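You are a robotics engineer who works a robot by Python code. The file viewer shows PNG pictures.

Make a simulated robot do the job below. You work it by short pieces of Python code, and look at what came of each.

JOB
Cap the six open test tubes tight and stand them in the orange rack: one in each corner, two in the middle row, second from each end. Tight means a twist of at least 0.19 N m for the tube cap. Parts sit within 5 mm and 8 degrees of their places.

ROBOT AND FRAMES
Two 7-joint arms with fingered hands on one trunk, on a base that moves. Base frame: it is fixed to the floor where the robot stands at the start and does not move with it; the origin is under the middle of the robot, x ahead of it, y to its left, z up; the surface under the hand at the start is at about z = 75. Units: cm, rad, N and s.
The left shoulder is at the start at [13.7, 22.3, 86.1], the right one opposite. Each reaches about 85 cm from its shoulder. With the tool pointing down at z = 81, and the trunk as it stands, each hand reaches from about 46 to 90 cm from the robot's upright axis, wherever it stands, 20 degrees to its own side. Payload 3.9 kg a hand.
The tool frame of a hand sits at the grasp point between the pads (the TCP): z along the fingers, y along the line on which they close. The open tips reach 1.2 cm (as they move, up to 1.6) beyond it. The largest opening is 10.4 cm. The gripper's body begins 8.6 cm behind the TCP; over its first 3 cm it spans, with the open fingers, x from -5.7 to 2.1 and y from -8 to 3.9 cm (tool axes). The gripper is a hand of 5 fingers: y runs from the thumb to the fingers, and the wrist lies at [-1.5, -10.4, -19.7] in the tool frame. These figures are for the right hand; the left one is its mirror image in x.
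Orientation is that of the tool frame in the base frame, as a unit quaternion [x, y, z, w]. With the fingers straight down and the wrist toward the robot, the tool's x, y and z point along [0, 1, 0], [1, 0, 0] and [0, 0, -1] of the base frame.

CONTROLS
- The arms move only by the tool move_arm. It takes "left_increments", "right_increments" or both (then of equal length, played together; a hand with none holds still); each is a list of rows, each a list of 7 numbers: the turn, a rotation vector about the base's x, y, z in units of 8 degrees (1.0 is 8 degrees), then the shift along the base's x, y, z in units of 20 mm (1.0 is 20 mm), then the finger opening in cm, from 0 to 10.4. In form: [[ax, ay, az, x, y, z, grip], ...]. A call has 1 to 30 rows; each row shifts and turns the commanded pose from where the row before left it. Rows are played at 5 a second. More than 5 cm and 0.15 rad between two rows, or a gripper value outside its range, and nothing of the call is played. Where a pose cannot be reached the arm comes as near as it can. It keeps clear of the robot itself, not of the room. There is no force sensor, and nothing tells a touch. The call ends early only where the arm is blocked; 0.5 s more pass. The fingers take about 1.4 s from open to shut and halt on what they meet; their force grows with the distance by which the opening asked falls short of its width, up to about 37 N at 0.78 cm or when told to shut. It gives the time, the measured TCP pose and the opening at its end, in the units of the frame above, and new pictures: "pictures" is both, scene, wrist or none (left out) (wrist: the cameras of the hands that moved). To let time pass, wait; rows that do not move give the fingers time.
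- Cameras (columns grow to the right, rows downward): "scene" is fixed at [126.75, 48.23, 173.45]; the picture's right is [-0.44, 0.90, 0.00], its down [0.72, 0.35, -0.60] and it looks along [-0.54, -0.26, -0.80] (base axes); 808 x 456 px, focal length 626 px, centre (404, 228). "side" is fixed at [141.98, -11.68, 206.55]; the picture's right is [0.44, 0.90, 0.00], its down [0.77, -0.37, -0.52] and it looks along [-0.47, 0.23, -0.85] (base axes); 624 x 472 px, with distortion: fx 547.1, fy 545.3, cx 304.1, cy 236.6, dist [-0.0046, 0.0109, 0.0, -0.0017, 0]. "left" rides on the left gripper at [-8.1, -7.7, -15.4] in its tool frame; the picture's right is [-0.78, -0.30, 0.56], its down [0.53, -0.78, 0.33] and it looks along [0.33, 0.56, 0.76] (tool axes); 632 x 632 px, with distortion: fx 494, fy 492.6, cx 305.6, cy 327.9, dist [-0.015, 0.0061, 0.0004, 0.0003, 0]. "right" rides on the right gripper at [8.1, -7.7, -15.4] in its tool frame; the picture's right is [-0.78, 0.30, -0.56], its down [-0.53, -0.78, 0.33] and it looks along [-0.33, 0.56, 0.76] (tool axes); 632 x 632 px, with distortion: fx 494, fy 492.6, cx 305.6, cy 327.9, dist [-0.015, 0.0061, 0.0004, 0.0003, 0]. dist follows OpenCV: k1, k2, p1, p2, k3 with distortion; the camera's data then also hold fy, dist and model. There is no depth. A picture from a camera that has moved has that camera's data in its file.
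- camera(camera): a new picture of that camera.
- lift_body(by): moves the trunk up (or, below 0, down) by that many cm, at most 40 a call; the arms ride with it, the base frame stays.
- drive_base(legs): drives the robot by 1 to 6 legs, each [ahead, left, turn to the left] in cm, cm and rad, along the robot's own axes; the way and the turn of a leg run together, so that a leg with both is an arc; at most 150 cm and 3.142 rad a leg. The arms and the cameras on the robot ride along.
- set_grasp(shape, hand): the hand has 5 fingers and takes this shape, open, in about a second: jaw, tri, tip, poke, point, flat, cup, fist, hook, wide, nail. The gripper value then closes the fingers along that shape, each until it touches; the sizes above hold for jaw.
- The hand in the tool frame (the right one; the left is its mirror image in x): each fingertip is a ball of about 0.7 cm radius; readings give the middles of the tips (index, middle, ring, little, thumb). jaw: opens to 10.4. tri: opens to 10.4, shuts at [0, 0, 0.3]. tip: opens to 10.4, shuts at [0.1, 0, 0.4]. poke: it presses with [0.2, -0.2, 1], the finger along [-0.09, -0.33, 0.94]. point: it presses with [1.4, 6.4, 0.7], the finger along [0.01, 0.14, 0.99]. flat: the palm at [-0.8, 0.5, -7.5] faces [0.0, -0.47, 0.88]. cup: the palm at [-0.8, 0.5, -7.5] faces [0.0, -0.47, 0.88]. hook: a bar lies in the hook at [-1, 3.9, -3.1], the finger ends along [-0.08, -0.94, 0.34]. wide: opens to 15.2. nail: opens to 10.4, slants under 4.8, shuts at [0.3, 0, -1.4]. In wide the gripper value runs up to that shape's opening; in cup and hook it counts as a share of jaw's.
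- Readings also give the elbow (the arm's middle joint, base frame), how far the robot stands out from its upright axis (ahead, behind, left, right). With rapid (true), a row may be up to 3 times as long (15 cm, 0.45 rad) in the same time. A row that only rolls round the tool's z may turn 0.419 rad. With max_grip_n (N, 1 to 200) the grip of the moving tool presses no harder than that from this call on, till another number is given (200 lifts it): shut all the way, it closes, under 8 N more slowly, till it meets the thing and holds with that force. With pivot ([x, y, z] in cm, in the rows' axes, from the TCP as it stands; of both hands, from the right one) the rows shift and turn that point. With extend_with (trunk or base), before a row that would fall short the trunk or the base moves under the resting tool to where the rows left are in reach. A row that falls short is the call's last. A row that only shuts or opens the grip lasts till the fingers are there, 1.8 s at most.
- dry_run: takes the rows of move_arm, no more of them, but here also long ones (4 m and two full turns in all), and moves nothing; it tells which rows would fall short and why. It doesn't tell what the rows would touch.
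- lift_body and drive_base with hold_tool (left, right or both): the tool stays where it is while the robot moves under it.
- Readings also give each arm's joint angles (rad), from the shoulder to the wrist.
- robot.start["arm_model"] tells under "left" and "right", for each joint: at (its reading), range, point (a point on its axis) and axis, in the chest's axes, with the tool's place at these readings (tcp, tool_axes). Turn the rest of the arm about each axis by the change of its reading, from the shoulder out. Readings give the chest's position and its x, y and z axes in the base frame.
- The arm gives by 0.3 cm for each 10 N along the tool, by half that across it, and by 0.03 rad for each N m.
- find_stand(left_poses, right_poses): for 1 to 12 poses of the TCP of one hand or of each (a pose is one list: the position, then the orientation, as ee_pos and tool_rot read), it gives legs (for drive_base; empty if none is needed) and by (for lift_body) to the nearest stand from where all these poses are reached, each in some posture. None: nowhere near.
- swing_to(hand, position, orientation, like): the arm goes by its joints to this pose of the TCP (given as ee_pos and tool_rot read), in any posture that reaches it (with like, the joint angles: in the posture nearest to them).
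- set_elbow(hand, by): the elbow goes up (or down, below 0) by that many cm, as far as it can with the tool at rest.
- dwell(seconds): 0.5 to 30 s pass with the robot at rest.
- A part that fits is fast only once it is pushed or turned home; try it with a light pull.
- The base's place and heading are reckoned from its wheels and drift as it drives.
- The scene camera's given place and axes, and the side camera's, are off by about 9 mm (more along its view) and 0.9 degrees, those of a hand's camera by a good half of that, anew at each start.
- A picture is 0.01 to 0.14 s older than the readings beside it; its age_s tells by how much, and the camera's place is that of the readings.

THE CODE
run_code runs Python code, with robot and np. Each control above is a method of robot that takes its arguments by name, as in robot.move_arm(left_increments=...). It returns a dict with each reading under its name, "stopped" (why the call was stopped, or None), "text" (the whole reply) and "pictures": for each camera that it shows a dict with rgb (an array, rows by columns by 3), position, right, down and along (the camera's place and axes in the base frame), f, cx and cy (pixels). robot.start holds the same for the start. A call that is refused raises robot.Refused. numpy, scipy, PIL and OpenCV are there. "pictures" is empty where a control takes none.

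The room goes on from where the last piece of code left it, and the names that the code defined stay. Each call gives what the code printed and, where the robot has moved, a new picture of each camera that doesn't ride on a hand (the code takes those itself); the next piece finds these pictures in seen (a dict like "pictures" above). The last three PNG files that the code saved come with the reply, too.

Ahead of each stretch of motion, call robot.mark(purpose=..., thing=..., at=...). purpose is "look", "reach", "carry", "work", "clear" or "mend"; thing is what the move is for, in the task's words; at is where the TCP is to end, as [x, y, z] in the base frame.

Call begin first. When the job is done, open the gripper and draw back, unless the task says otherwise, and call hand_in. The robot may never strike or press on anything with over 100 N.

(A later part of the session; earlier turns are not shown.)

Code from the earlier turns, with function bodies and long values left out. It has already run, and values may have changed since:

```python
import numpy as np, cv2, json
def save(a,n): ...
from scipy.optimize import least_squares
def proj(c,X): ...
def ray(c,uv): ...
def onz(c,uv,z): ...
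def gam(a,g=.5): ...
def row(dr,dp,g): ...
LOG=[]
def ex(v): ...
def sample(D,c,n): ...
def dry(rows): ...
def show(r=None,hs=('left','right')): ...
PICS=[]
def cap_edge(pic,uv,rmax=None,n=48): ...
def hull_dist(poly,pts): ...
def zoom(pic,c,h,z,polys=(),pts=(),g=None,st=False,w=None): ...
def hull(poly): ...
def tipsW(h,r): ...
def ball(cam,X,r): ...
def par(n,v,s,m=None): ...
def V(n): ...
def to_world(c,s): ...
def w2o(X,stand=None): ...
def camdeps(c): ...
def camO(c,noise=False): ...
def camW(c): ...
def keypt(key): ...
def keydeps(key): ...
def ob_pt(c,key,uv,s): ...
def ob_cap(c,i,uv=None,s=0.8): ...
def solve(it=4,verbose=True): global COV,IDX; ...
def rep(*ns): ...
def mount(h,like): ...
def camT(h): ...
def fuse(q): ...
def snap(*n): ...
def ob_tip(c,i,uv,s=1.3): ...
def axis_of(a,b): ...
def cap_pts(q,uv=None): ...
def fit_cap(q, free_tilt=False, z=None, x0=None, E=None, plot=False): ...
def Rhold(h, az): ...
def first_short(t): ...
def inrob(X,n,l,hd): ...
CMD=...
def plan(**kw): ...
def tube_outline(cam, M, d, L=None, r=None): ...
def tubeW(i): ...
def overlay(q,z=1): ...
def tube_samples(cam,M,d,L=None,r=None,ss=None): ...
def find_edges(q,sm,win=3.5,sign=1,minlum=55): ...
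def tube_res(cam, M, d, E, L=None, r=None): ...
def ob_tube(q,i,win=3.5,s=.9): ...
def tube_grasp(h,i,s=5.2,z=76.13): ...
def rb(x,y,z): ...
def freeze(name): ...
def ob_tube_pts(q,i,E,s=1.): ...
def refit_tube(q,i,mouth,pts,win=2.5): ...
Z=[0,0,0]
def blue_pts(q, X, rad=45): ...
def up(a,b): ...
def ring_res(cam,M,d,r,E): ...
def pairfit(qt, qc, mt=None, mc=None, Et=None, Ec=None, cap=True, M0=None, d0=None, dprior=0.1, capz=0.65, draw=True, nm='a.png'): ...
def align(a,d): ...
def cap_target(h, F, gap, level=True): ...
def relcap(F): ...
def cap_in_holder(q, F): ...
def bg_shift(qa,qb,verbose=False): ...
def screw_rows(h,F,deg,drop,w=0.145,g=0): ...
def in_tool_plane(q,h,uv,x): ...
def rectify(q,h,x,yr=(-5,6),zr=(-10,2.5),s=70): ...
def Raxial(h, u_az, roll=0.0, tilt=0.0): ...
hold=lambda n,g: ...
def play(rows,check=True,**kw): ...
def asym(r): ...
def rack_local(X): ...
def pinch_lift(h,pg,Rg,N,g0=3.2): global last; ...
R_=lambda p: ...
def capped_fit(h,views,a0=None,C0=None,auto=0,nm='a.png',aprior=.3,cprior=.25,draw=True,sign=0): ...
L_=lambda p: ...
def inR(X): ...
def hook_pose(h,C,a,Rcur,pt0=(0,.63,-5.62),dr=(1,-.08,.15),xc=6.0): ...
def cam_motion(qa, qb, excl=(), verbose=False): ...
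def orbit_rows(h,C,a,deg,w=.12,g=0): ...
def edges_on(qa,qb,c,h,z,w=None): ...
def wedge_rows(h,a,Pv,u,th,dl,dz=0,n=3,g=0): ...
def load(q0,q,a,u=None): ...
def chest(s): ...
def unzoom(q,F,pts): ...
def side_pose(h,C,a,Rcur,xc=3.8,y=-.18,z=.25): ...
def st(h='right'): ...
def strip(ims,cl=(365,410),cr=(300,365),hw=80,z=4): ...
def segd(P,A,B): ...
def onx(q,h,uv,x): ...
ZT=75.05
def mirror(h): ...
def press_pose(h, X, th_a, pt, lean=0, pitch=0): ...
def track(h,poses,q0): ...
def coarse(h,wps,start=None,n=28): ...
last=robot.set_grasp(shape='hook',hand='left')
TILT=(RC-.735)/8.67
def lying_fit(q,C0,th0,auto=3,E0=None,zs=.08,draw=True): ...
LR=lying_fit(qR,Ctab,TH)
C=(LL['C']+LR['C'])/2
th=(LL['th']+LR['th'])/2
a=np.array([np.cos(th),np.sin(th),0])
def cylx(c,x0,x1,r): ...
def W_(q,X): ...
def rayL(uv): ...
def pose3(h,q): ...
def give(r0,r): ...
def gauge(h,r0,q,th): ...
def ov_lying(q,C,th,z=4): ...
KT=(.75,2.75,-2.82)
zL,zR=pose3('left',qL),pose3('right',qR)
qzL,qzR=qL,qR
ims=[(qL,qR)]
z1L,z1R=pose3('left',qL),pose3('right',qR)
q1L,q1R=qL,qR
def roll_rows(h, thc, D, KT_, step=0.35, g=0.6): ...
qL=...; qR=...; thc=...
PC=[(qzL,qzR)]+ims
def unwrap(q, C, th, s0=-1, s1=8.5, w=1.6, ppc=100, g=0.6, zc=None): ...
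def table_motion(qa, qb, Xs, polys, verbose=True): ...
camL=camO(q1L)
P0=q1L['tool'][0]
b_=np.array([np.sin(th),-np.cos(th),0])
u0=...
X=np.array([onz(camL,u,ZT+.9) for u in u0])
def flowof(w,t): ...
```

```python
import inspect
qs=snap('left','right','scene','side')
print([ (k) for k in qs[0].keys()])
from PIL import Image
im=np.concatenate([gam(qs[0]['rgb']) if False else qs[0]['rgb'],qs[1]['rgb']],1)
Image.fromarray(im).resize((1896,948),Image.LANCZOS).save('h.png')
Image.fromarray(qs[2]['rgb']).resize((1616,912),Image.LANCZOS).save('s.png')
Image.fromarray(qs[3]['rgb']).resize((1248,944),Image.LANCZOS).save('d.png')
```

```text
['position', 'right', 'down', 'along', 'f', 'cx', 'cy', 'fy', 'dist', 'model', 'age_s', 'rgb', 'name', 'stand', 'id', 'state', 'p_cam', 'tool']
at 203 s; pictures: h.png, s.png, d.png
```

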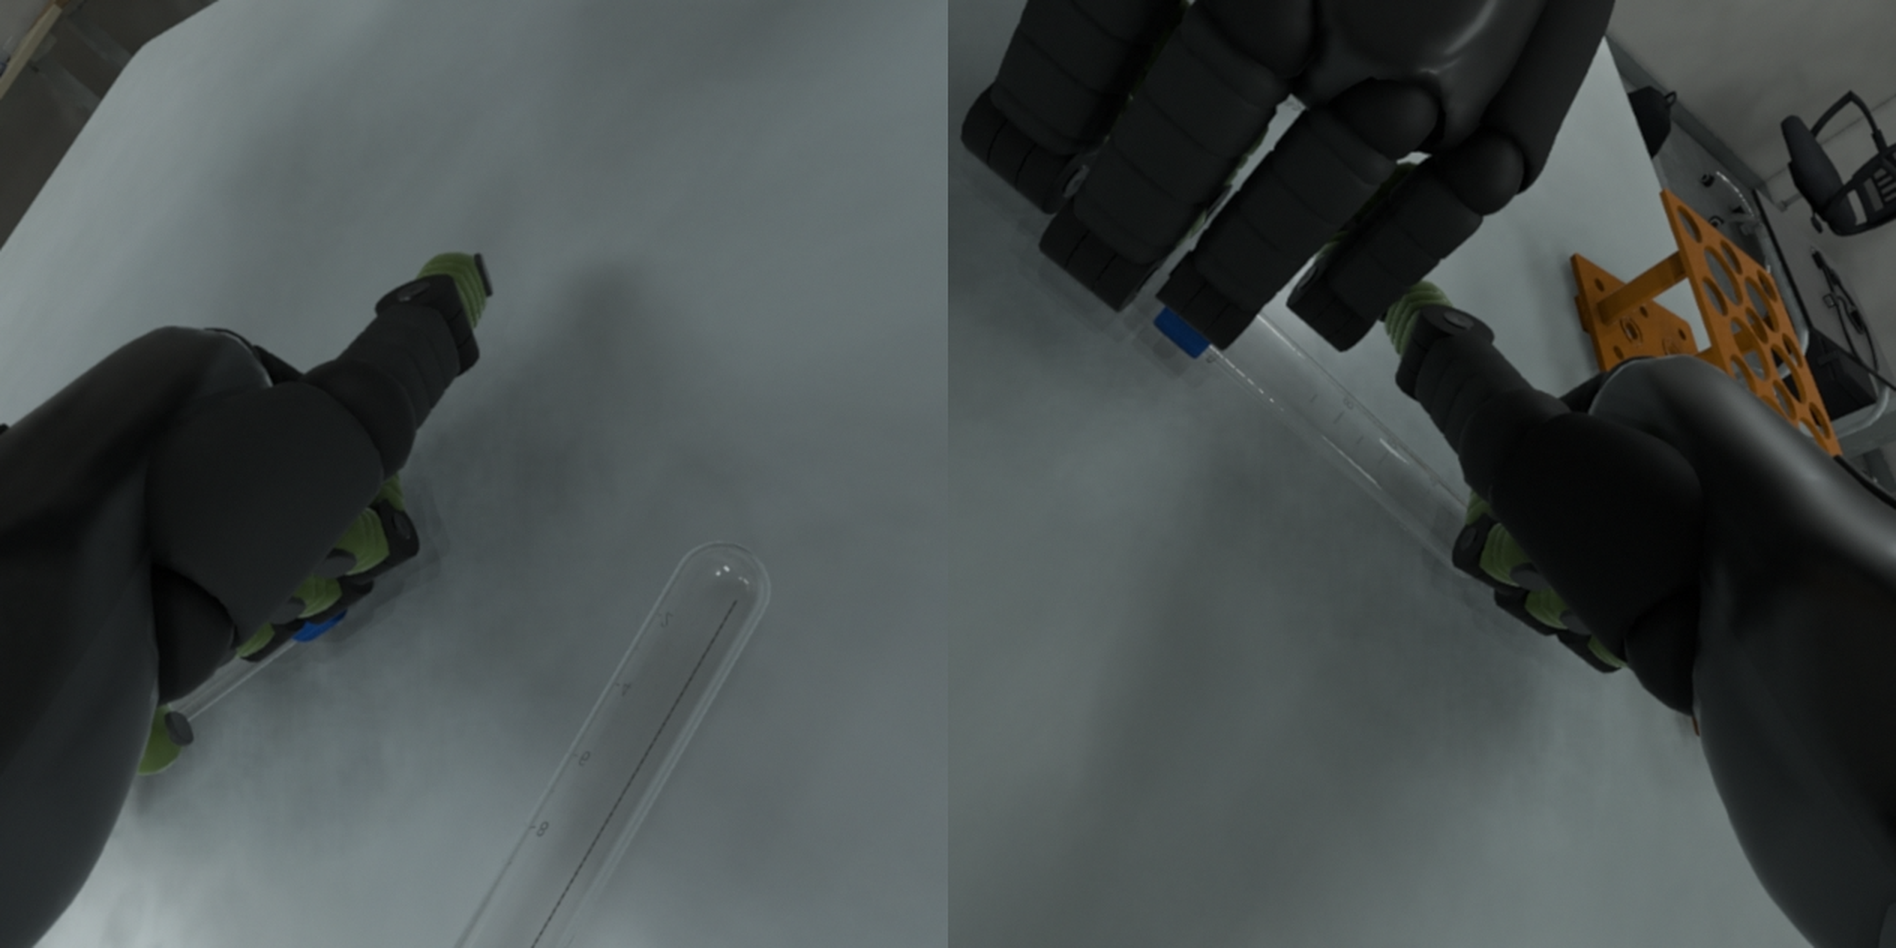

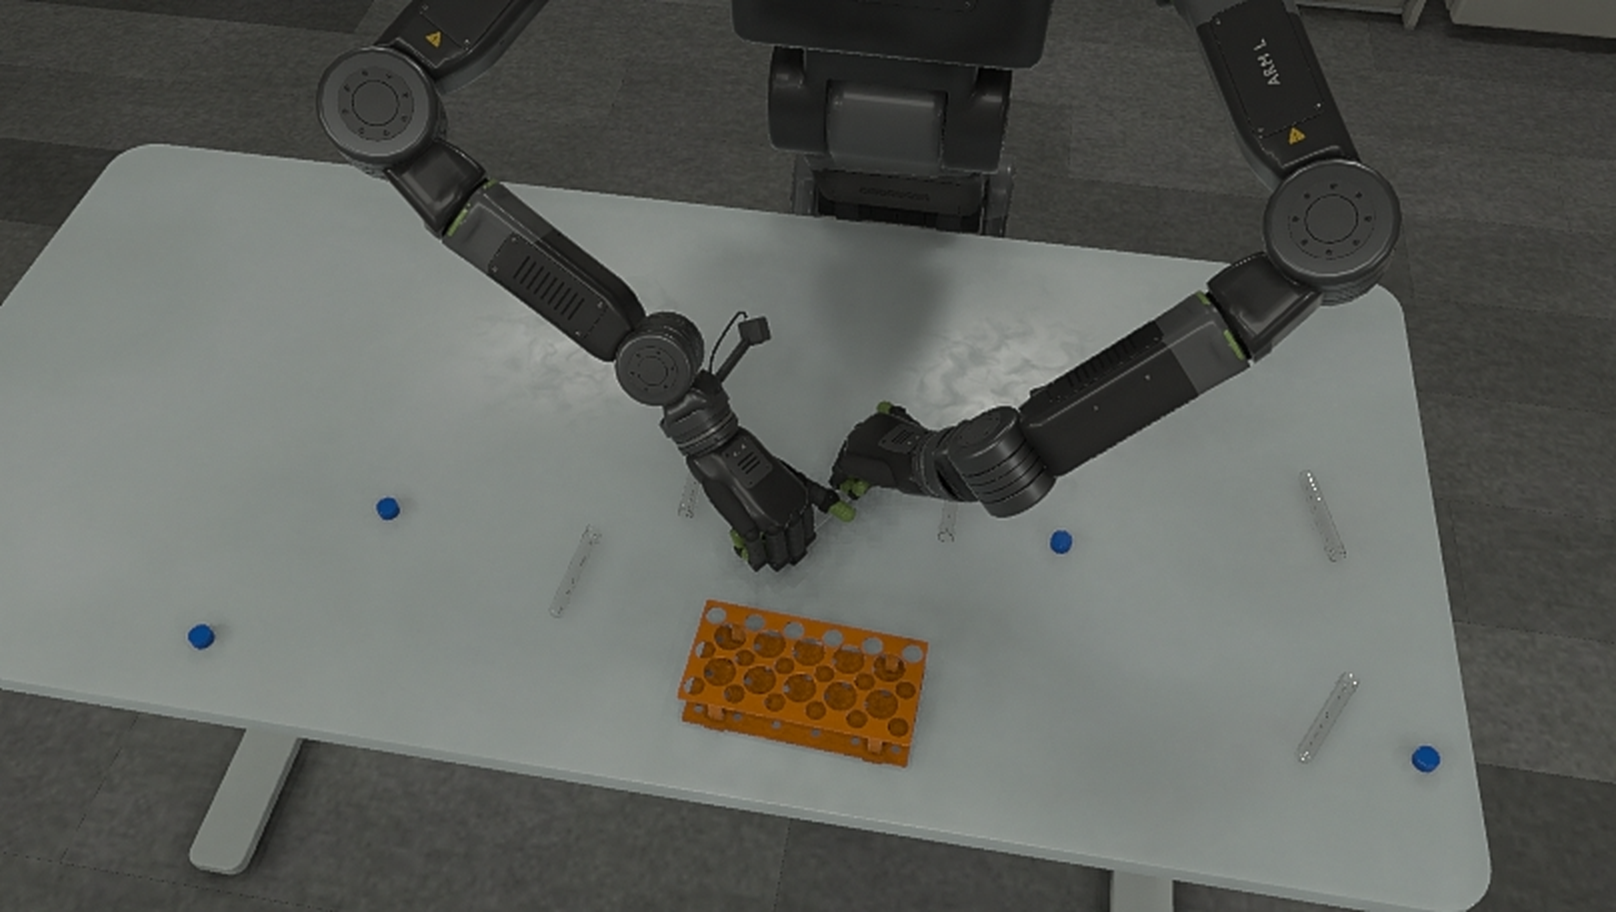

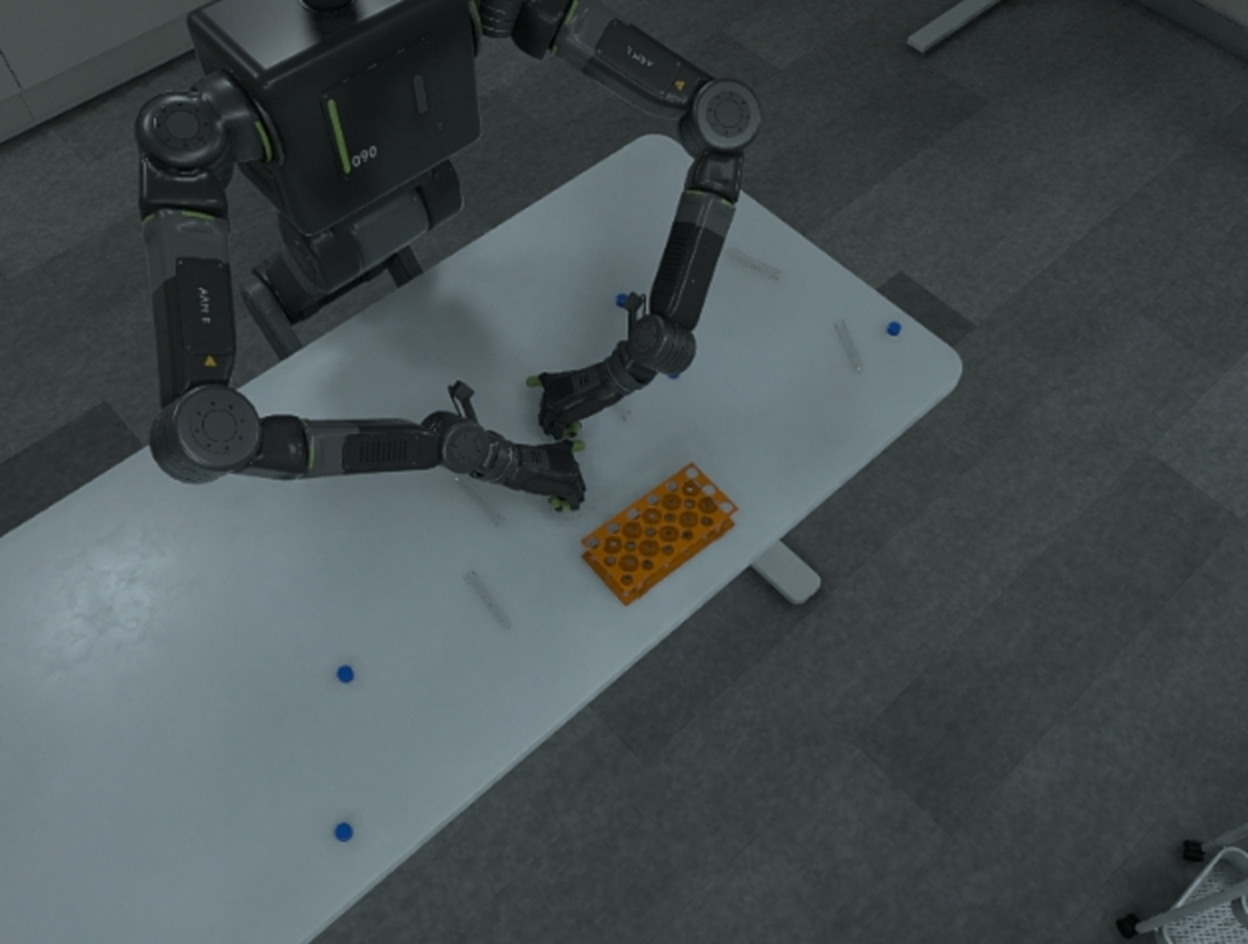

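```python
q0L,q0R=qs[0],qs[1]
robot.mark(purpose='work',thing='tube cap (tighten by rolling the tube on the table)',at=[float(v) for v in CMD['right'][0]+[0,0,-.55]])
rows={'left':[row(Z,[0,0,-.2],.6),row(Z,[0,0,-.25],.6)],'right':[row(Z,[0,0,-.25],.6),row(Z,[0,0,-.3],.6)]}
play(rows,free=False)
q1L,q1R=snap('left','right')
print('unloaded refs'); gauge('left',zL,q1L,th); gauge('right',zR,q1R,th)
print('since first press'); gauge('left',z1L,q1L,th); gauge('right',z1R,q1R,th)
z2L,z2R=pose3('left',q1L),pose3('right',q1R)
rows,thc=roll_rows('right',thc,.5,(.75,1.85,-2.82),step=.25)
play(rows,free=False)
q2L,q2R=snap('left','right')
print('after roll, since 2nd press'); gauge('left',z2L,q2L,th); gauge('right',z2R,q2R,th)
print('unloaded refs'); gauge('left',zL,q2L,th); gauge('right',zR,q2R,th)
print(last['right_fingertips'],last['left_fingertips'])
Image.fromarray(np.concatenate([unwrap(q,C,th) for q in (q0R,q1R,q2R)],0)).resize((1425,1440)).save('u.png')
Image.fromarray(np.concatenate([gam(q2L['rgb'],.7),gam(q2R['rgb'],.7)],1)).resize((1896,948),Image.LANCZOS).save('h.png')
```

```text
left err [ 0.06  -0.235  1.42 ] [-0.03  -0.032  0.003]
   right err [0.046 0.246 1.852] [ 0.03  -0.002  0.006]
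unloaded refs
  left give mm (along, across, up) [-2.4 -0.5 12.7] turn mrad [ 20.2 -36.1   3.8]
  right give mm (along, across, up) [-2.1  2.8 15.5] turn mrad [-34.    9.1   3.4]
since first press
  left give mm (along, across, up) [-1.   0.8  3.6] turn mrad [  9.6 -10.8   3.5]
  right give mm (along, across, up) [-0.5 -0.7  4.4] turn mrad [-5.   3.3  2.3]
   right err [0.003 0.383 1.642] [0.03  0.001 0.001]
after roll, since 2nd press
  left give mm (along, across, up) [-1.   0.6  0.3] turn mrad [1.6 2.7 4.4]
  right give mm (along, across, up) [ 1.5  1.  -0.4] turn mrad [ 3.   4.6 -5. ]
unloaded refs
  left give mm (along, across, up) [-3.4  0.1 13.1] turn mrad [ 21.7 -33.4   8.2]
  right give mm (along, across, up) [-0.5  3.8 15.2] turn mrad [-30.7  14.6  -1.7]
[[0.82, -0.05, -5.39], [-0.98, 0.08, -4.98], [-2.6, -0.14, -5.39], [-4.36, -0.28, -6.12], [4.91, 4.79, -4.07]] [[-0.8, 0.22, -5.25], [0.95, 0.28, -4.88], [2.75, -0.2, -5.53], [4.43, -0.3, -6.23], [-4.91, 4.76, -4.21]]
at 205 s; pictures: scene, side, u.png, h.png
```

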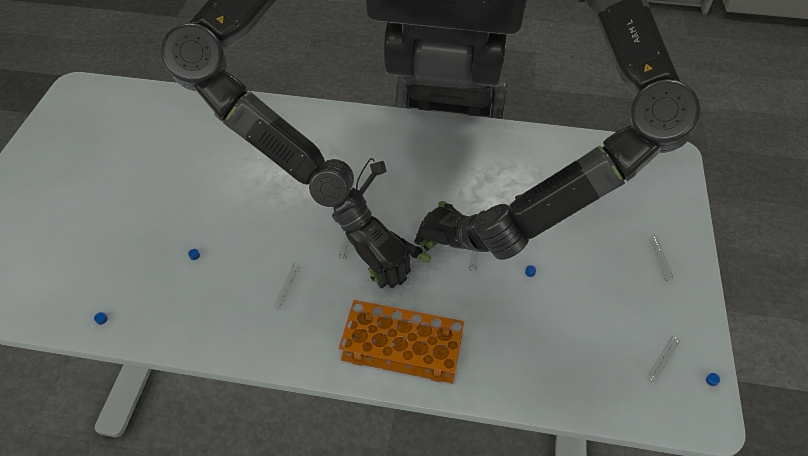

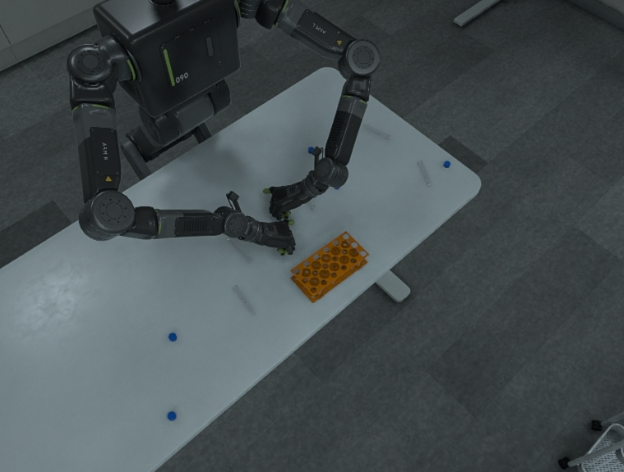

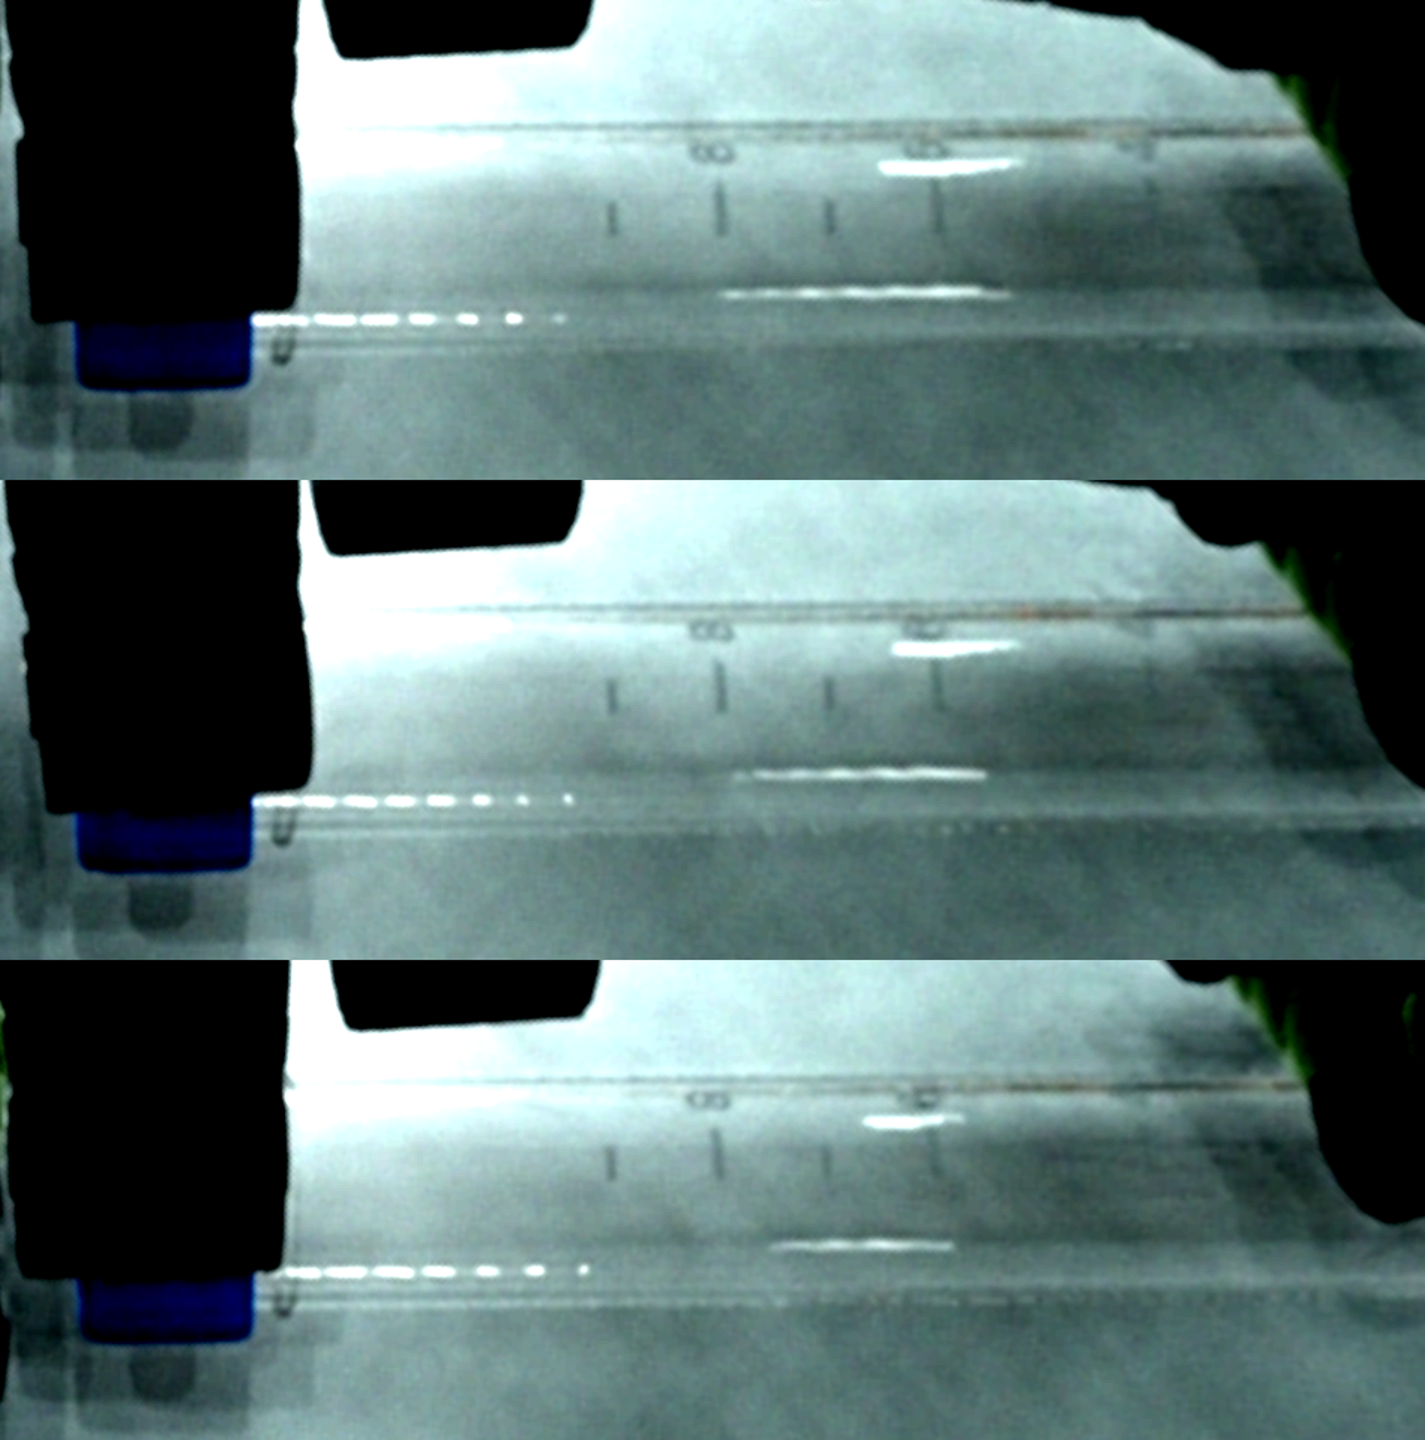

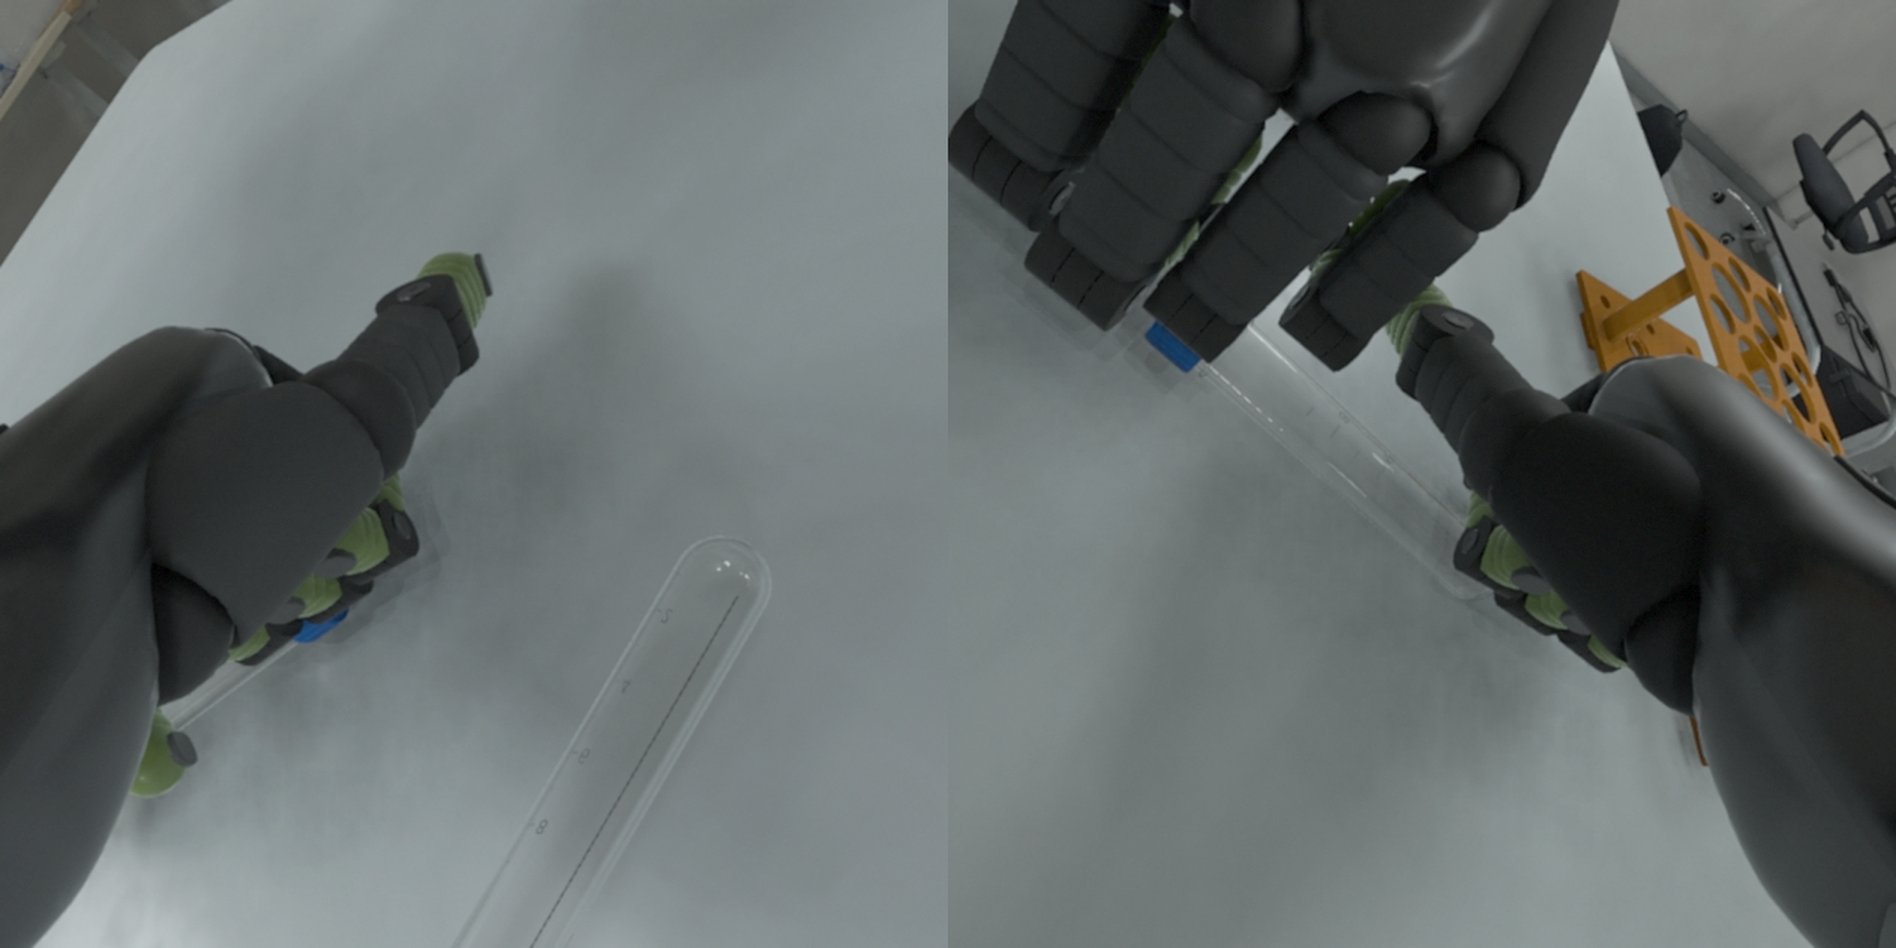

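```python
q2L2,q2R2=snap('left','right')
last=robot.dwell(seconds=1.5)
q3L,q3R=snap('left','right')
polT1=[[(440,350),(530,350),(520,420),(370,625),(290,625)]]
polFar=[[(5,5),(150,5),(100,30),(5,170)]]
def fl(qa,qb,pol):
    p,p2=table_motion(qa,qb,None,pol); d=p2-p; return np.round(np.median(d,0),2),len(p)
seq=[('q0',q0L),('press2',q1L),('roll',q2L),('later',q2L2),('dwell',q3L)]
for (n0,a_),(n1,b_) in zip(seq,seq[1:]):
    print(n0,'->',n1,b_['state']['time'],'T1',fl(a_,b_,polT1),'far',fl(a_,b_,polFar))
for n,q in seq: print(n,q['state']['chest position'],q['state']['chest axes'][0],q['state']['left_ee_pos'],q['state']['left_joint angles'])
print([ (q['id'],q['name'],q['state']['time']) for q in PICS[-30:]] if isinstance(PICS,list) else list(PICS)[-30:])
Image.fromarray(np.concatenate([unwrap(q,C,th) for q in (q2R,q2R2,q3R)],0)).resize((1425,1440)).save('u.png')
```

```text
q0 -> press2 203.9 T1 (array([-1.68,  0.66], dtype=float32), 17) far (array([3.52, 5.63], dtype=float32), 22)
press2 -> roll 205.1 T1 (array([-2.36,  2.8 ], dtype=float32), 4) far (array([ 1.49, -2.14], dtype=float32), 18)
roll -> later 205.1 T1 (array([-8.64, 14.69], dtype=float32), 3) far (array([-0.03, -0.06], dtype=float32), 28)
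later -> dwell 206.6 T1 (array([ 19.95, -37.19], dtype=float32), 1) far (array([0.89, 0.27], dtype=float32), 21)
q0 [26.87, 9.76, 121.01] [0.9651, 0.2614, -0.0156] [59.87, 23.58, 73.69] [1.147, 0.525, -1.876, 1.454, 2.182, -0.834, -1.696]
press2 [26.73, 9.69, 121.04] [0.9651, 0.2614, -0.0139] [59.85, 23.39, 73.66] [1.136, 0.524, -1.866, 1.447, 2.183, -0.836, -1.714]
roll [26.77, 9.71, 121.03] [0.9651, 0.2614, -0.0143] [60.01, 23.47, 73.74] [1.134, 0.524, -1.862, 1.442, 2.187, -0.84, -1.714]
later [26.77, 9.71, 121.03] [0.9651, 0.2614, -0.0143] [60.01, 23.47, 73.74] [1.134, 0.524, -1.862, 1.442, 2.187, -0.84, -1.714]
dwell [26.72, 9.7, 121.03] [0.9651, 0.2614, -0.0139] [59.96, 23.43, 73.69] [1.133, 0.527, -1.862, 1.443, 2.189, -0.84, -1.716]
[(167, 'left', 194.3), (168, 'right', 194.3), (169, 'scene', 194.3), (170, 'side', 194.3), (171, 'left', 196.2), (172, 'right', 196.2), (173, 'left', 197.2), (174, 'right', 197.2), (175, 'left', 198.8), (176, 'right', 198.8), (177, 'left', 199.9), (178, 'right', 199.9), (179, 'left', 201.0), (180, 'right', 201.0), (181, 'left', 202.0), (182, 'right', 202.0), (183, 'left', 202.8), (184, 'right', 202.8), (185, 'left', 202.8), (186, 'right', 202.8), (187, 'scene', 202.8), (188, 'side', 202.8), (189, 'left', 203.9), (190, 'right', 203.9), (191, 'left', 205.1), (192, 'right', 205.1), (193, 'left', 205.1), (194, 'right', 205.1), (195, 'left', 206.6), (196, 'right', 206.6)]
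at 207 s; pictures: scene, side, u.png
```

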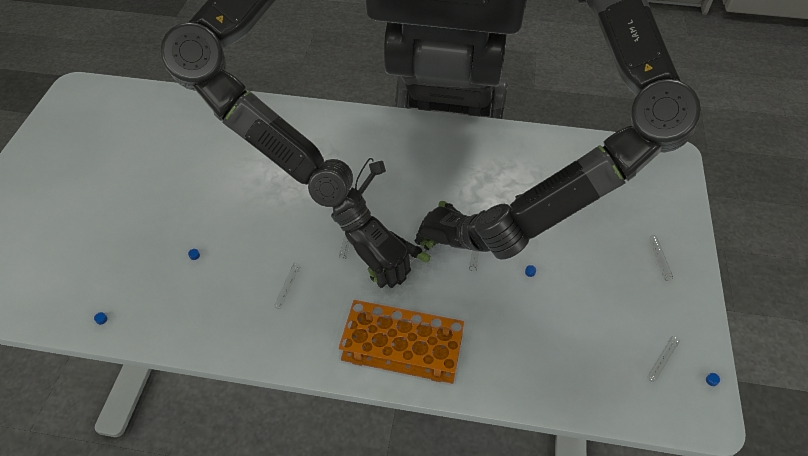

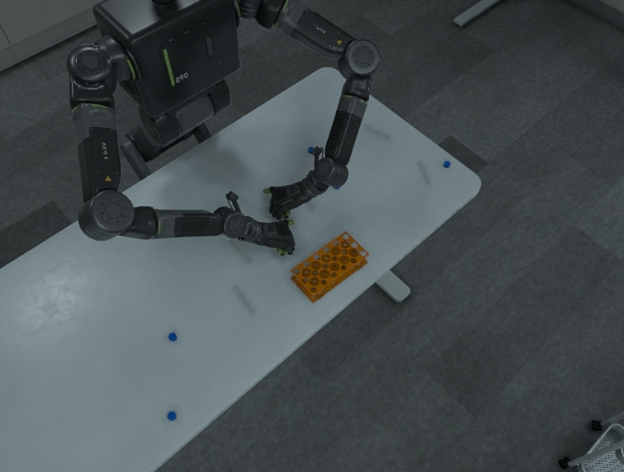

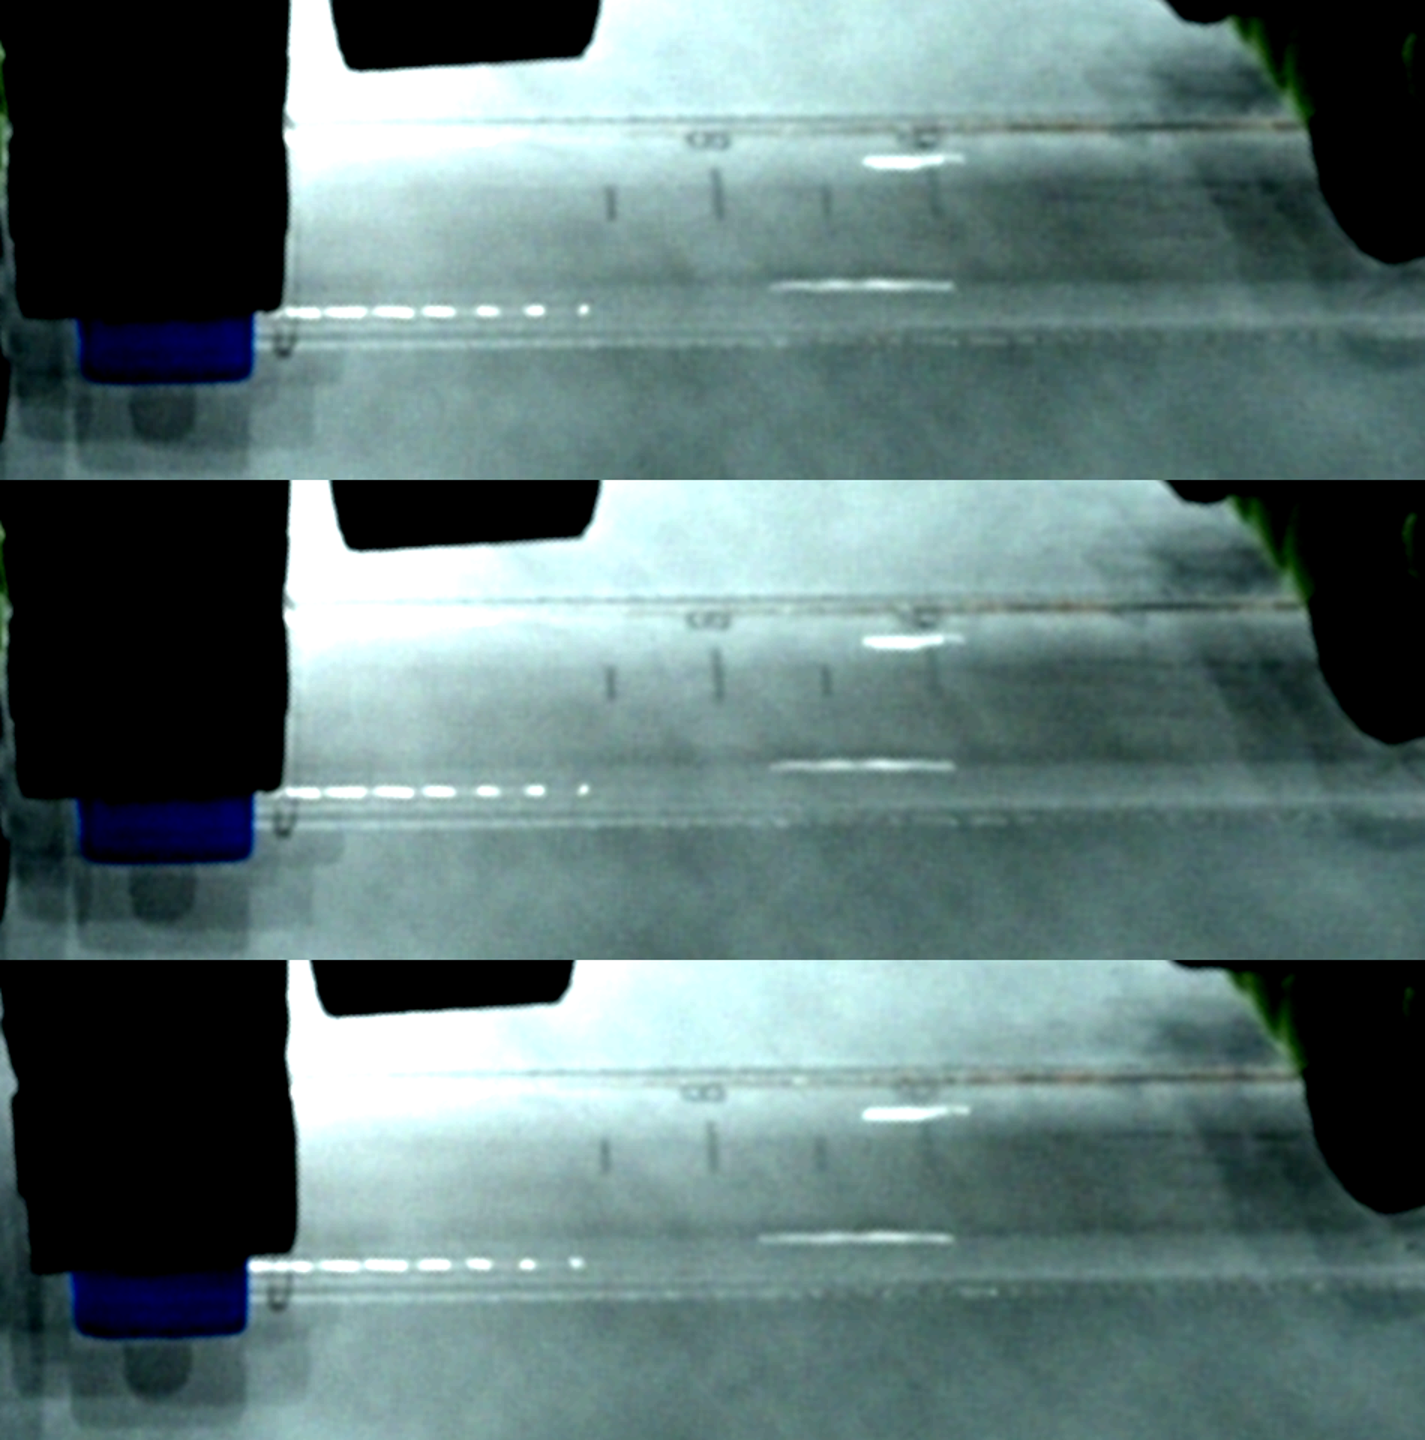

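```python
P={q['id']:q for q in PICS}
def gr(q,s=.7):
    A=q['rgb'].astype(np.float32).mean(2); A=np.log(A+8); return cv2.GaussianBlur(A,(0,0),s)-cv2.GaussianBlur(A,(0,0),5)
def track(A,B,u,hw=14,sr=14,u0=None):
    u=np.array(u,float); u0=u if u0 is None else np.array(u0,float)
    T=cv2.getRectSubPix(A,(2*hw+1,2*hw+1),tuple(u-.5)); S=cv2.getRectSubPix(B,(2*(hw+sr)+1,)*2,tuple(u0-.5))
    r=cv2.matchTemplate(S,T,cv2.TM_CCOEFF_NORMED); j,i=np.unravel_index(r.argmax(),r.shape); v=u0+[i-sr,j-sr]
    for it in range(8):
        W=cv2.getRectSubPix(B,(2*hw+1,2*hw+1),tuple(v-.5)); gy,gx=np.gradient((W+T)/2)
        J=np.c_[gx.ravel(),gy.ravel(),W.ravel(),np.ones(W.size)]; d=np.linalg.lstsq(J,(T-W).ravel(),rcond=None)[0]; v=v+np.clip(d[:2],-.5,.5)*.9
    return v,r.max()
ids=[175,177,179,181,183,189,191,195]
ref=P[183]; A=gr(ref)
near=[(482,382),(446,412),(415,458),(391,505),(362,552),(472,432)]
far=[(22,35),(40,20),(95,32),(14,52),(60,18)]
for i in ids:
    B=gr(P[i]); print(i,P[i]['state']['time'],' '.join('(%.2f,%.2f|%.2f)'%(*(v-u),c) for u in near+far for v,c in [track(A,B,u,hw=13 if u[0]>200 else 10)]))
for i in ids:
    s=P[i]['state']; print(i,s['chest position'],s['chest axes'][0],s['left_ee_pos'],s['right_ee_pos'],s['left_fingertips'][2],s['right_fingertips'][0])
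for L_ in LOG[-10:]: print(str(L_)[:260])
```

```text
175 198.8 (6.95,10.01|0.92) (8.45,8.93|0.85) (9.61,6.83|0.87) (10.33,4.91|0.87) (11.17,2.82|0.90) (9.66,1.62|0.97) (-14.48,-6.59|0.93) (-14.10,-6.21|0.97) (-10.48,-1.83|0.99) (-9.46,-15.00|0.65) (-14.30,-6.23|0.91)
177 199.9 (3.65,4.20|0.93) (3.77,4.09|0.93) (3.95,3.91|0.94) (4.15,3.59|0.93) (4.34,3.30|0.94) (4.27,1.48|0.97) (-11.18,-3.47|0.97) (-10.98,-3.31|0.97) (-9.03,-1.62|0.99) (-9.48,-7.45|0.72) (-11.91,-4.11|0.84)
179 201.0 (2.63,2.66|0.96) (2.37,3.14|0.90) (2.48,3.67|0.95) (2.46,4.21|0.93) (2.68,4.71|0.95) (6.20,-3.23|0.97) (-4.68,1.03|0.98) (-4.63,1.02|0.97) (-4.20,1.15|1.00) (-4.78,1.04|0.93) (-5.12,0.35|0.89)
181 202.0 (-1.14,-1.26|0.97) (-1.12,-1.17|0.95) (-0.84,-1.25|0.97) (-0.82,-1.10|0.97) (-0.50,-1.22|0.96) (-9.74,13.52|0.98) (-2.04,0.32|0.98) (-2.05,0.40|0.97) (-2.00,0.33|0.99) (-1.94,0.35|0.98) (-3.02,-0.56|0.80)
183 202.8 (0.00,0.00|1.00) (0.00,0.00|1.00) (0.00,0.00|1.00) (0.00,0.00|1.00) (0.00,0.00|1.00) (0.00,0.00|1.00) (0.00,0.00|1.00) (0.00,0.00|1.00) (0.00,0.00|1.00) (0.00,0.00|1.00) (0.00,0.00|1.00)
189 203.9 (-1.84,0.73|0.97) (-2.36,1.37|0.92) (-2.33,1.98|0.94) (-2.47,2.71|0.92) (-2.19,3.15|0.98) (3.81,-7.63|0.99) (4.70,6.37|0.98) (4.37,6.58|0.98) (3.25,5.21|0.99) (4.67,6.71|0.99) (3.86,6.12|0.88)
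191 205.1 (0.47,-3.16|0.94) (-0.05,-2.61|0.92) (-0.33,-2.14|0.94) (-0.57,-1.65|0.92) (-0.66,-1.30|0.96) (-1.49,1.26|0.98) (6.39,4.01|0.97) (6.17,4.17|0.97) (4.77,3.25|1.00) (6.29,4.20|0.98) (6.09,4.34|0.90)
195 206.6 (-2.29,-1.40|0.94) (-2.68,-1.05|0.93) (-2.97,-0.66|0.96) (-3.11,-0.33|0.94) (-3.06,-0.13|0.97) (-2.45,-0.13|0.98) (6.98,4.82|0.98) (7.07,4.65|0.98) (5.56,3.71|0.99) (6.80,5.16|0.99) (6.33,4.32|0.92)
175 [27.32, 9.83, 120.87] [0.965, 0.2614, -0.0199] [59.81, 23.51, 74.26] [69.98, 15.98, 74.06] [2.66, -0.18, -5.3] [0.83, 0.26, -5.2]
177 [27.06, 9.74, 120.93] [0.9651, 0.2614, -0.0171] [59.83, 23.42, 73.76] [70.1, 16.19, 73.67] [2.72, -0.17, -5.54] [0.8, 0.05, -5.18]
179 [26.88, 9.75, 121.01] [0.9651, 0.2614, -0.0156] [59.79, 23.38, 73.78] [70.05, 16.29, 73.69] [2.73, -0.05, -5.5] [0.8, 0.05, -5.18]
181 [26.86, 9.74, 121.01] [0.9651, 0.2614, -0.0155] [59.84, 23.57, 73.68] [70.28, 16.81, 73.64] [2.7, -0.22, -5.49] [0.66, 0.12, -5.28]
183 [26.87, 9.76, 121.01] [0.9651, 0.2614, -0.0156] [59.87, 23.58, 73.69] [70.4, 17.21, 73.58] [2.68, -0.19, -5.45] [0.76, 0.08, -5.38]
189 [26.73, 9.69, 121.04] [0.9651, 0.2614, -0.0139] [59.85, 23.39, 73.66] [70.57, 17.41, 73.67] [2.65, -0.26, -5.42] [0.71, 0.14, -5.25]
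191 [26.77, 9.71, 121.03] [0.9651, 0.2614, -0.0143] [60.01, 23.47, 73.74] [70.7, 18.05, 73.46] [2.75, -0.2, -5.53] [0.82, -0.05, -5.39]
195 [26.72, 9.7, 121.03] [0.9651, 0.2614, -0.0139] [59.96, 23.43, 73.69] [70.63, 18.01, 73.59] [2.68, -0.1, -5.48] [0.73, 0.12, -5.29]
{'stopped': None, 'text': "time: 194.3\nleft_ee_pos: [60.43, 24.59, 75.53]\nleft_tool_rot: [0.984, -0.165, 0.01, -0.06]\nleft_grip_width: 1.5\nleft_shape: hook\nleft_fingertips: [[-0.7, 0.68, -4.07], [1.0, 0.71, -3.7], [2.74, 0.5, -3.93], [4.54, 0.51, -4.47], 
{'stopped': None, 'text': "time: 196.2\nleft_ee_pos: [60.05, 25.48, 76.04]\nleft_tool_rot: [0.983, -0.163, 0.015, -0.085]\nleft_grip_width: 0.26\nleft_shape: hook\nleft_fingertips: [[-0.8, 0.22, -5.25], [0.95, 0.28, -4.88], [2.66, -0.18, -5.3], [4.28, -0.14, -
{'stopped': None, 'text': "time: 197.2\nleft_ee_pos: [59.98, 25.46, 75.1]\nleft_tool_rot: [0.983, -0.164, 0.015, -0.085]\nleft_grip_width: 0.25\nleft_shape: hook\nleft_fingertips: [[-0.8, 0.22, -5.25], [0.95, 0.28, -4.88], [2.66, -0.18, -5.3], [4.43, -0.3, -6.
{'stopped': None, 'text': "time: 198.8\nleft_ee_pos: [59.81, 23.51, 74.26]\nleft_tool_rot: [0.984, -0.164, -0.012, 0.069]\nleft_grip_width: 0.25\nleft_shape: hook\nleft_fingertips: [[-0.8, 0.22, -5.25], [0.95, 0.28, -4.88], [2.66, -0.18, -5.3], [4.43, -0.3, -6
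{'stopped': None, 'text': "time: 199.9\nleft_ee_pos: [59.83, 23.42, 73.76]\nleft_tool_rot: [0.984, -0.164, -0.006, 0.072]\nleft_grip_width: 0.23\nleft_shape: hook\nleft_fingertips: [[-0.8, 0.22, -5.25], [0.95, 0.28, -4.88], [2.72, -0.17, -5.54], [4.43, -0.3, -
{'stopped': None, 'text': "time: 201.0\nleft_ee_pos: [59.79, 23.38, 73.78]\nleft_tool_rot: [0.984, -0.164, 0.001, 0.075]\nleft_grip_width: 0.23\nleft_shape: hook\nleft_fingertips: [[-0.8, 0.22, -5.25], [0.95, 0.28, -4.88], [2.73, -0.05, -5.5], [4.43, -0.3, -6.
{'stopped': None, 'text': "time: 202.0\nleft_ee_pos: [59.84, 23.57, 73.68]\nleft_tool_rot: [0.984, -0.162, 0.003, 0.075]\nleft_grip_width: 0.23\nleft_shape: hook\nleft_fingertips: [[-0.8, 0.22, -5.25], [0.95, 0.28, -4.88], [2.7, -0.22, -5.49], [4.43, -0.3, -6.
{'stopped': None, 'text': "time: 202.8\nleft_ee_pos: [59.87, 23.58, 73.69]\nleft_tool_rot: [0.984, -0.161, 0.003, 0.076]\nleft_grip_width: 0.24\nleft_shape: hook\nleft_fingertips: [[-0.8, 0.22, -5.25], [0.95, 0.28, -4.88], [2.68, -0.19, -5.45], [4.43, -0.3, -6
{'stopped': None, 'text': "time: 203.9\nleft_ee_pos: [59.85, 23.39, 73.66]\nleft_tool_rot: [0.983, -0.163, 0.007, 0.081]\nleft_grip_width: 0.21\nleft_shape: hook\nleft_fingertips: [[-0.8, 0.22, -5.25], [0.95, 0.28, -4.88], [2.65, -0.26, -5.42], [4.43, -0.3, -6
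{'stopped': None, 'text': "time: 205.1\nleft_ee_pos: [60.01, 23.47, 73.74]\nleft_tool_rot: [0.984, -0.161, 0.006, 0.081]\nleft_grip_width: 0.21\nleft_shape: hook\nleft_fingertips: [[-0.8, 0.22, -5.25], [0.95, 0.28, -4.88], [2.75, -0.2, -5.53], [4.43, -0.3, -6.
at 207 s; pictures: none, as the robot has not moved
```

```python
cam=camO(ref); P0=ref['tool'][0]
pts=near[:5]+[(22,35),(40,20),(95,32)]
def back(cam,u,z):
    t,d=ray(cam,np.array(u,float)); return t+d*min((z-t[2])/d[2],300) if d[2]<0 else t+d*300
Xs=np.array([back(cam,u,z) for u,z in zip(pts,[76.2]*5+[10,10,75])]); print(np.round(Xs,0))
bb=np.cross(a,[0,0,1.]); bb/=np.linalg.norm(bb); aa=np.cross([0,0,1.],bb); Bm=np.array([aa,bb,[0,0,1.]]); print(Bm)
Xc=np.r_[C[:2],77.05]
def fit6(cam,Xs,d,X0):
    u0=proj(cam,Xs)
    def f(x):
        c2=dict(cam); Rn=ex(x[:3]*1e-3); c2['position']=X0+Rn@(cam['position']-X0)+x[3:]*.1
        for k in('right','down','along'): c2[k]=Rn@cam[k]
        return ((proj(c2,Xs)-u0)-d).ravel()/.15
    s=least_squares(f,np.zeros(6),loss='soft_l1'); return s
for i in ids:
    B=gr(P[i]); d=np.array([track(A,B,u,hw=13 if u[0]>200 else 10)[0]-u for u in pts]); s=fit6(cam,Xs,d,Xc)
    cp=track(A,B,(217,421),hw=9,sr=10)[0]-(217,421)
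    print(i,'contact pt mm',np.round(Bm@s.x[3:],2),'rot mrad',np.round(Bm@s.x[:3],1),'cost %.1f'%s.cost,'cap px',np.round(cp,2))
print(np.sqrt(np.diag(np.linalg.inv(s.jac.T@s.jac+1e-9*np.eye(6)))))
ims=[cv2.resize(gam(P[i]['rgb'],.55)[340:470,140:290],None,fx=3.2,fy=3.2,interpolation=cv2.INTER_CUBIC) for i in ids]
Image.fromarray(np.concatenate([np.concatenate(ims[:4],1),np.concatenate(ims[4:],1)],0)).save('l.png')
ims=[cv2.resize(gam(P[i+1]['rgb'],.55)[310:440,300:450],None,fx=3.2,fy=3.2,interpolation=cv2.INTER_CUBIC) for i in ids]
Image.fromarray(np.concatenate([np.concatenate(ims[:4],1),np.concatenate(ims[4:],1)],0)).save('r.png')
ims=[cv2.resize(gam(P[i+1]['rgb'],.55)[130:290,90:240],None,fx=3.2,fy=3.2,interpolation=cv2.INTER_CUBIC) for i in ids]
Image.fromarray(np.concatenate([np.concatenate(ims[:4],1),np.concatenate(ims[4:],1)],0)).save('r2.png')
```

```text
[[  55.   30.   76.]
 [  56.   29.   76.]
 [  57.   30.   76.]
 [  58.   30.   76.]
 [  60.   30.   76.]
 [  69. -264.   77.]
 [  58. -264.   75.]
 [  51.  -77.   75.]]
[[-0.947  0.323  0.   ]
 [ 0.323  0.947 -0.   ]
 [ 0.     0.     1.   ]]
175 contact pt mm [ 0.87 -0.17  4.1 ] rot mrad [-11.2  32.2  -7.1] cost 17.8 cap px [ 0.48 -0.68]
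177 contact pt mm [ 0.3  -1.16 -0.19] rot mrad [-8.3 19.  -7.4] cost 6.4 cap px [ 0.08 -0.04]
179 contact pt mm [ 0.1  -1.62 -0.41] rot mrad [-3.7  1.6 -6. ] cost 1.6 cap px [0.46 0.19]
181 contact pt mm [ 0.23  0.13 -0.22] rot mrad [-1.9  0.2 -2.6] cost 1.3 cap px [0.6  0.33]
183 contact pt mm [0. 0. 0.] rot mrad [0. 0. 0.] cost 0.0 cap px [0. 0.]
189 contact pt mm [ 0.54 -0.93 -0.11] rot mrad [  6.8 -10.2  -3. ] cost 5.2 cap px [0.54 0.44]
191 contact pt mm [-0.66  0.01 -0.32] rot mrad [ 7.8 -7.9  1.1] cost 2.4 cap px [0.84 0.14]
195 contact pt mm [ 0.11  0.08 -0.09] rot mrad [ 8.7 -9.2  1.6] cost 3.7 cap px [0.29 0.27]
[0.17  2.17  0.184 0.044 0.068 0.178]
at 207 s; pictures: l.png, r.png, r2.png
```

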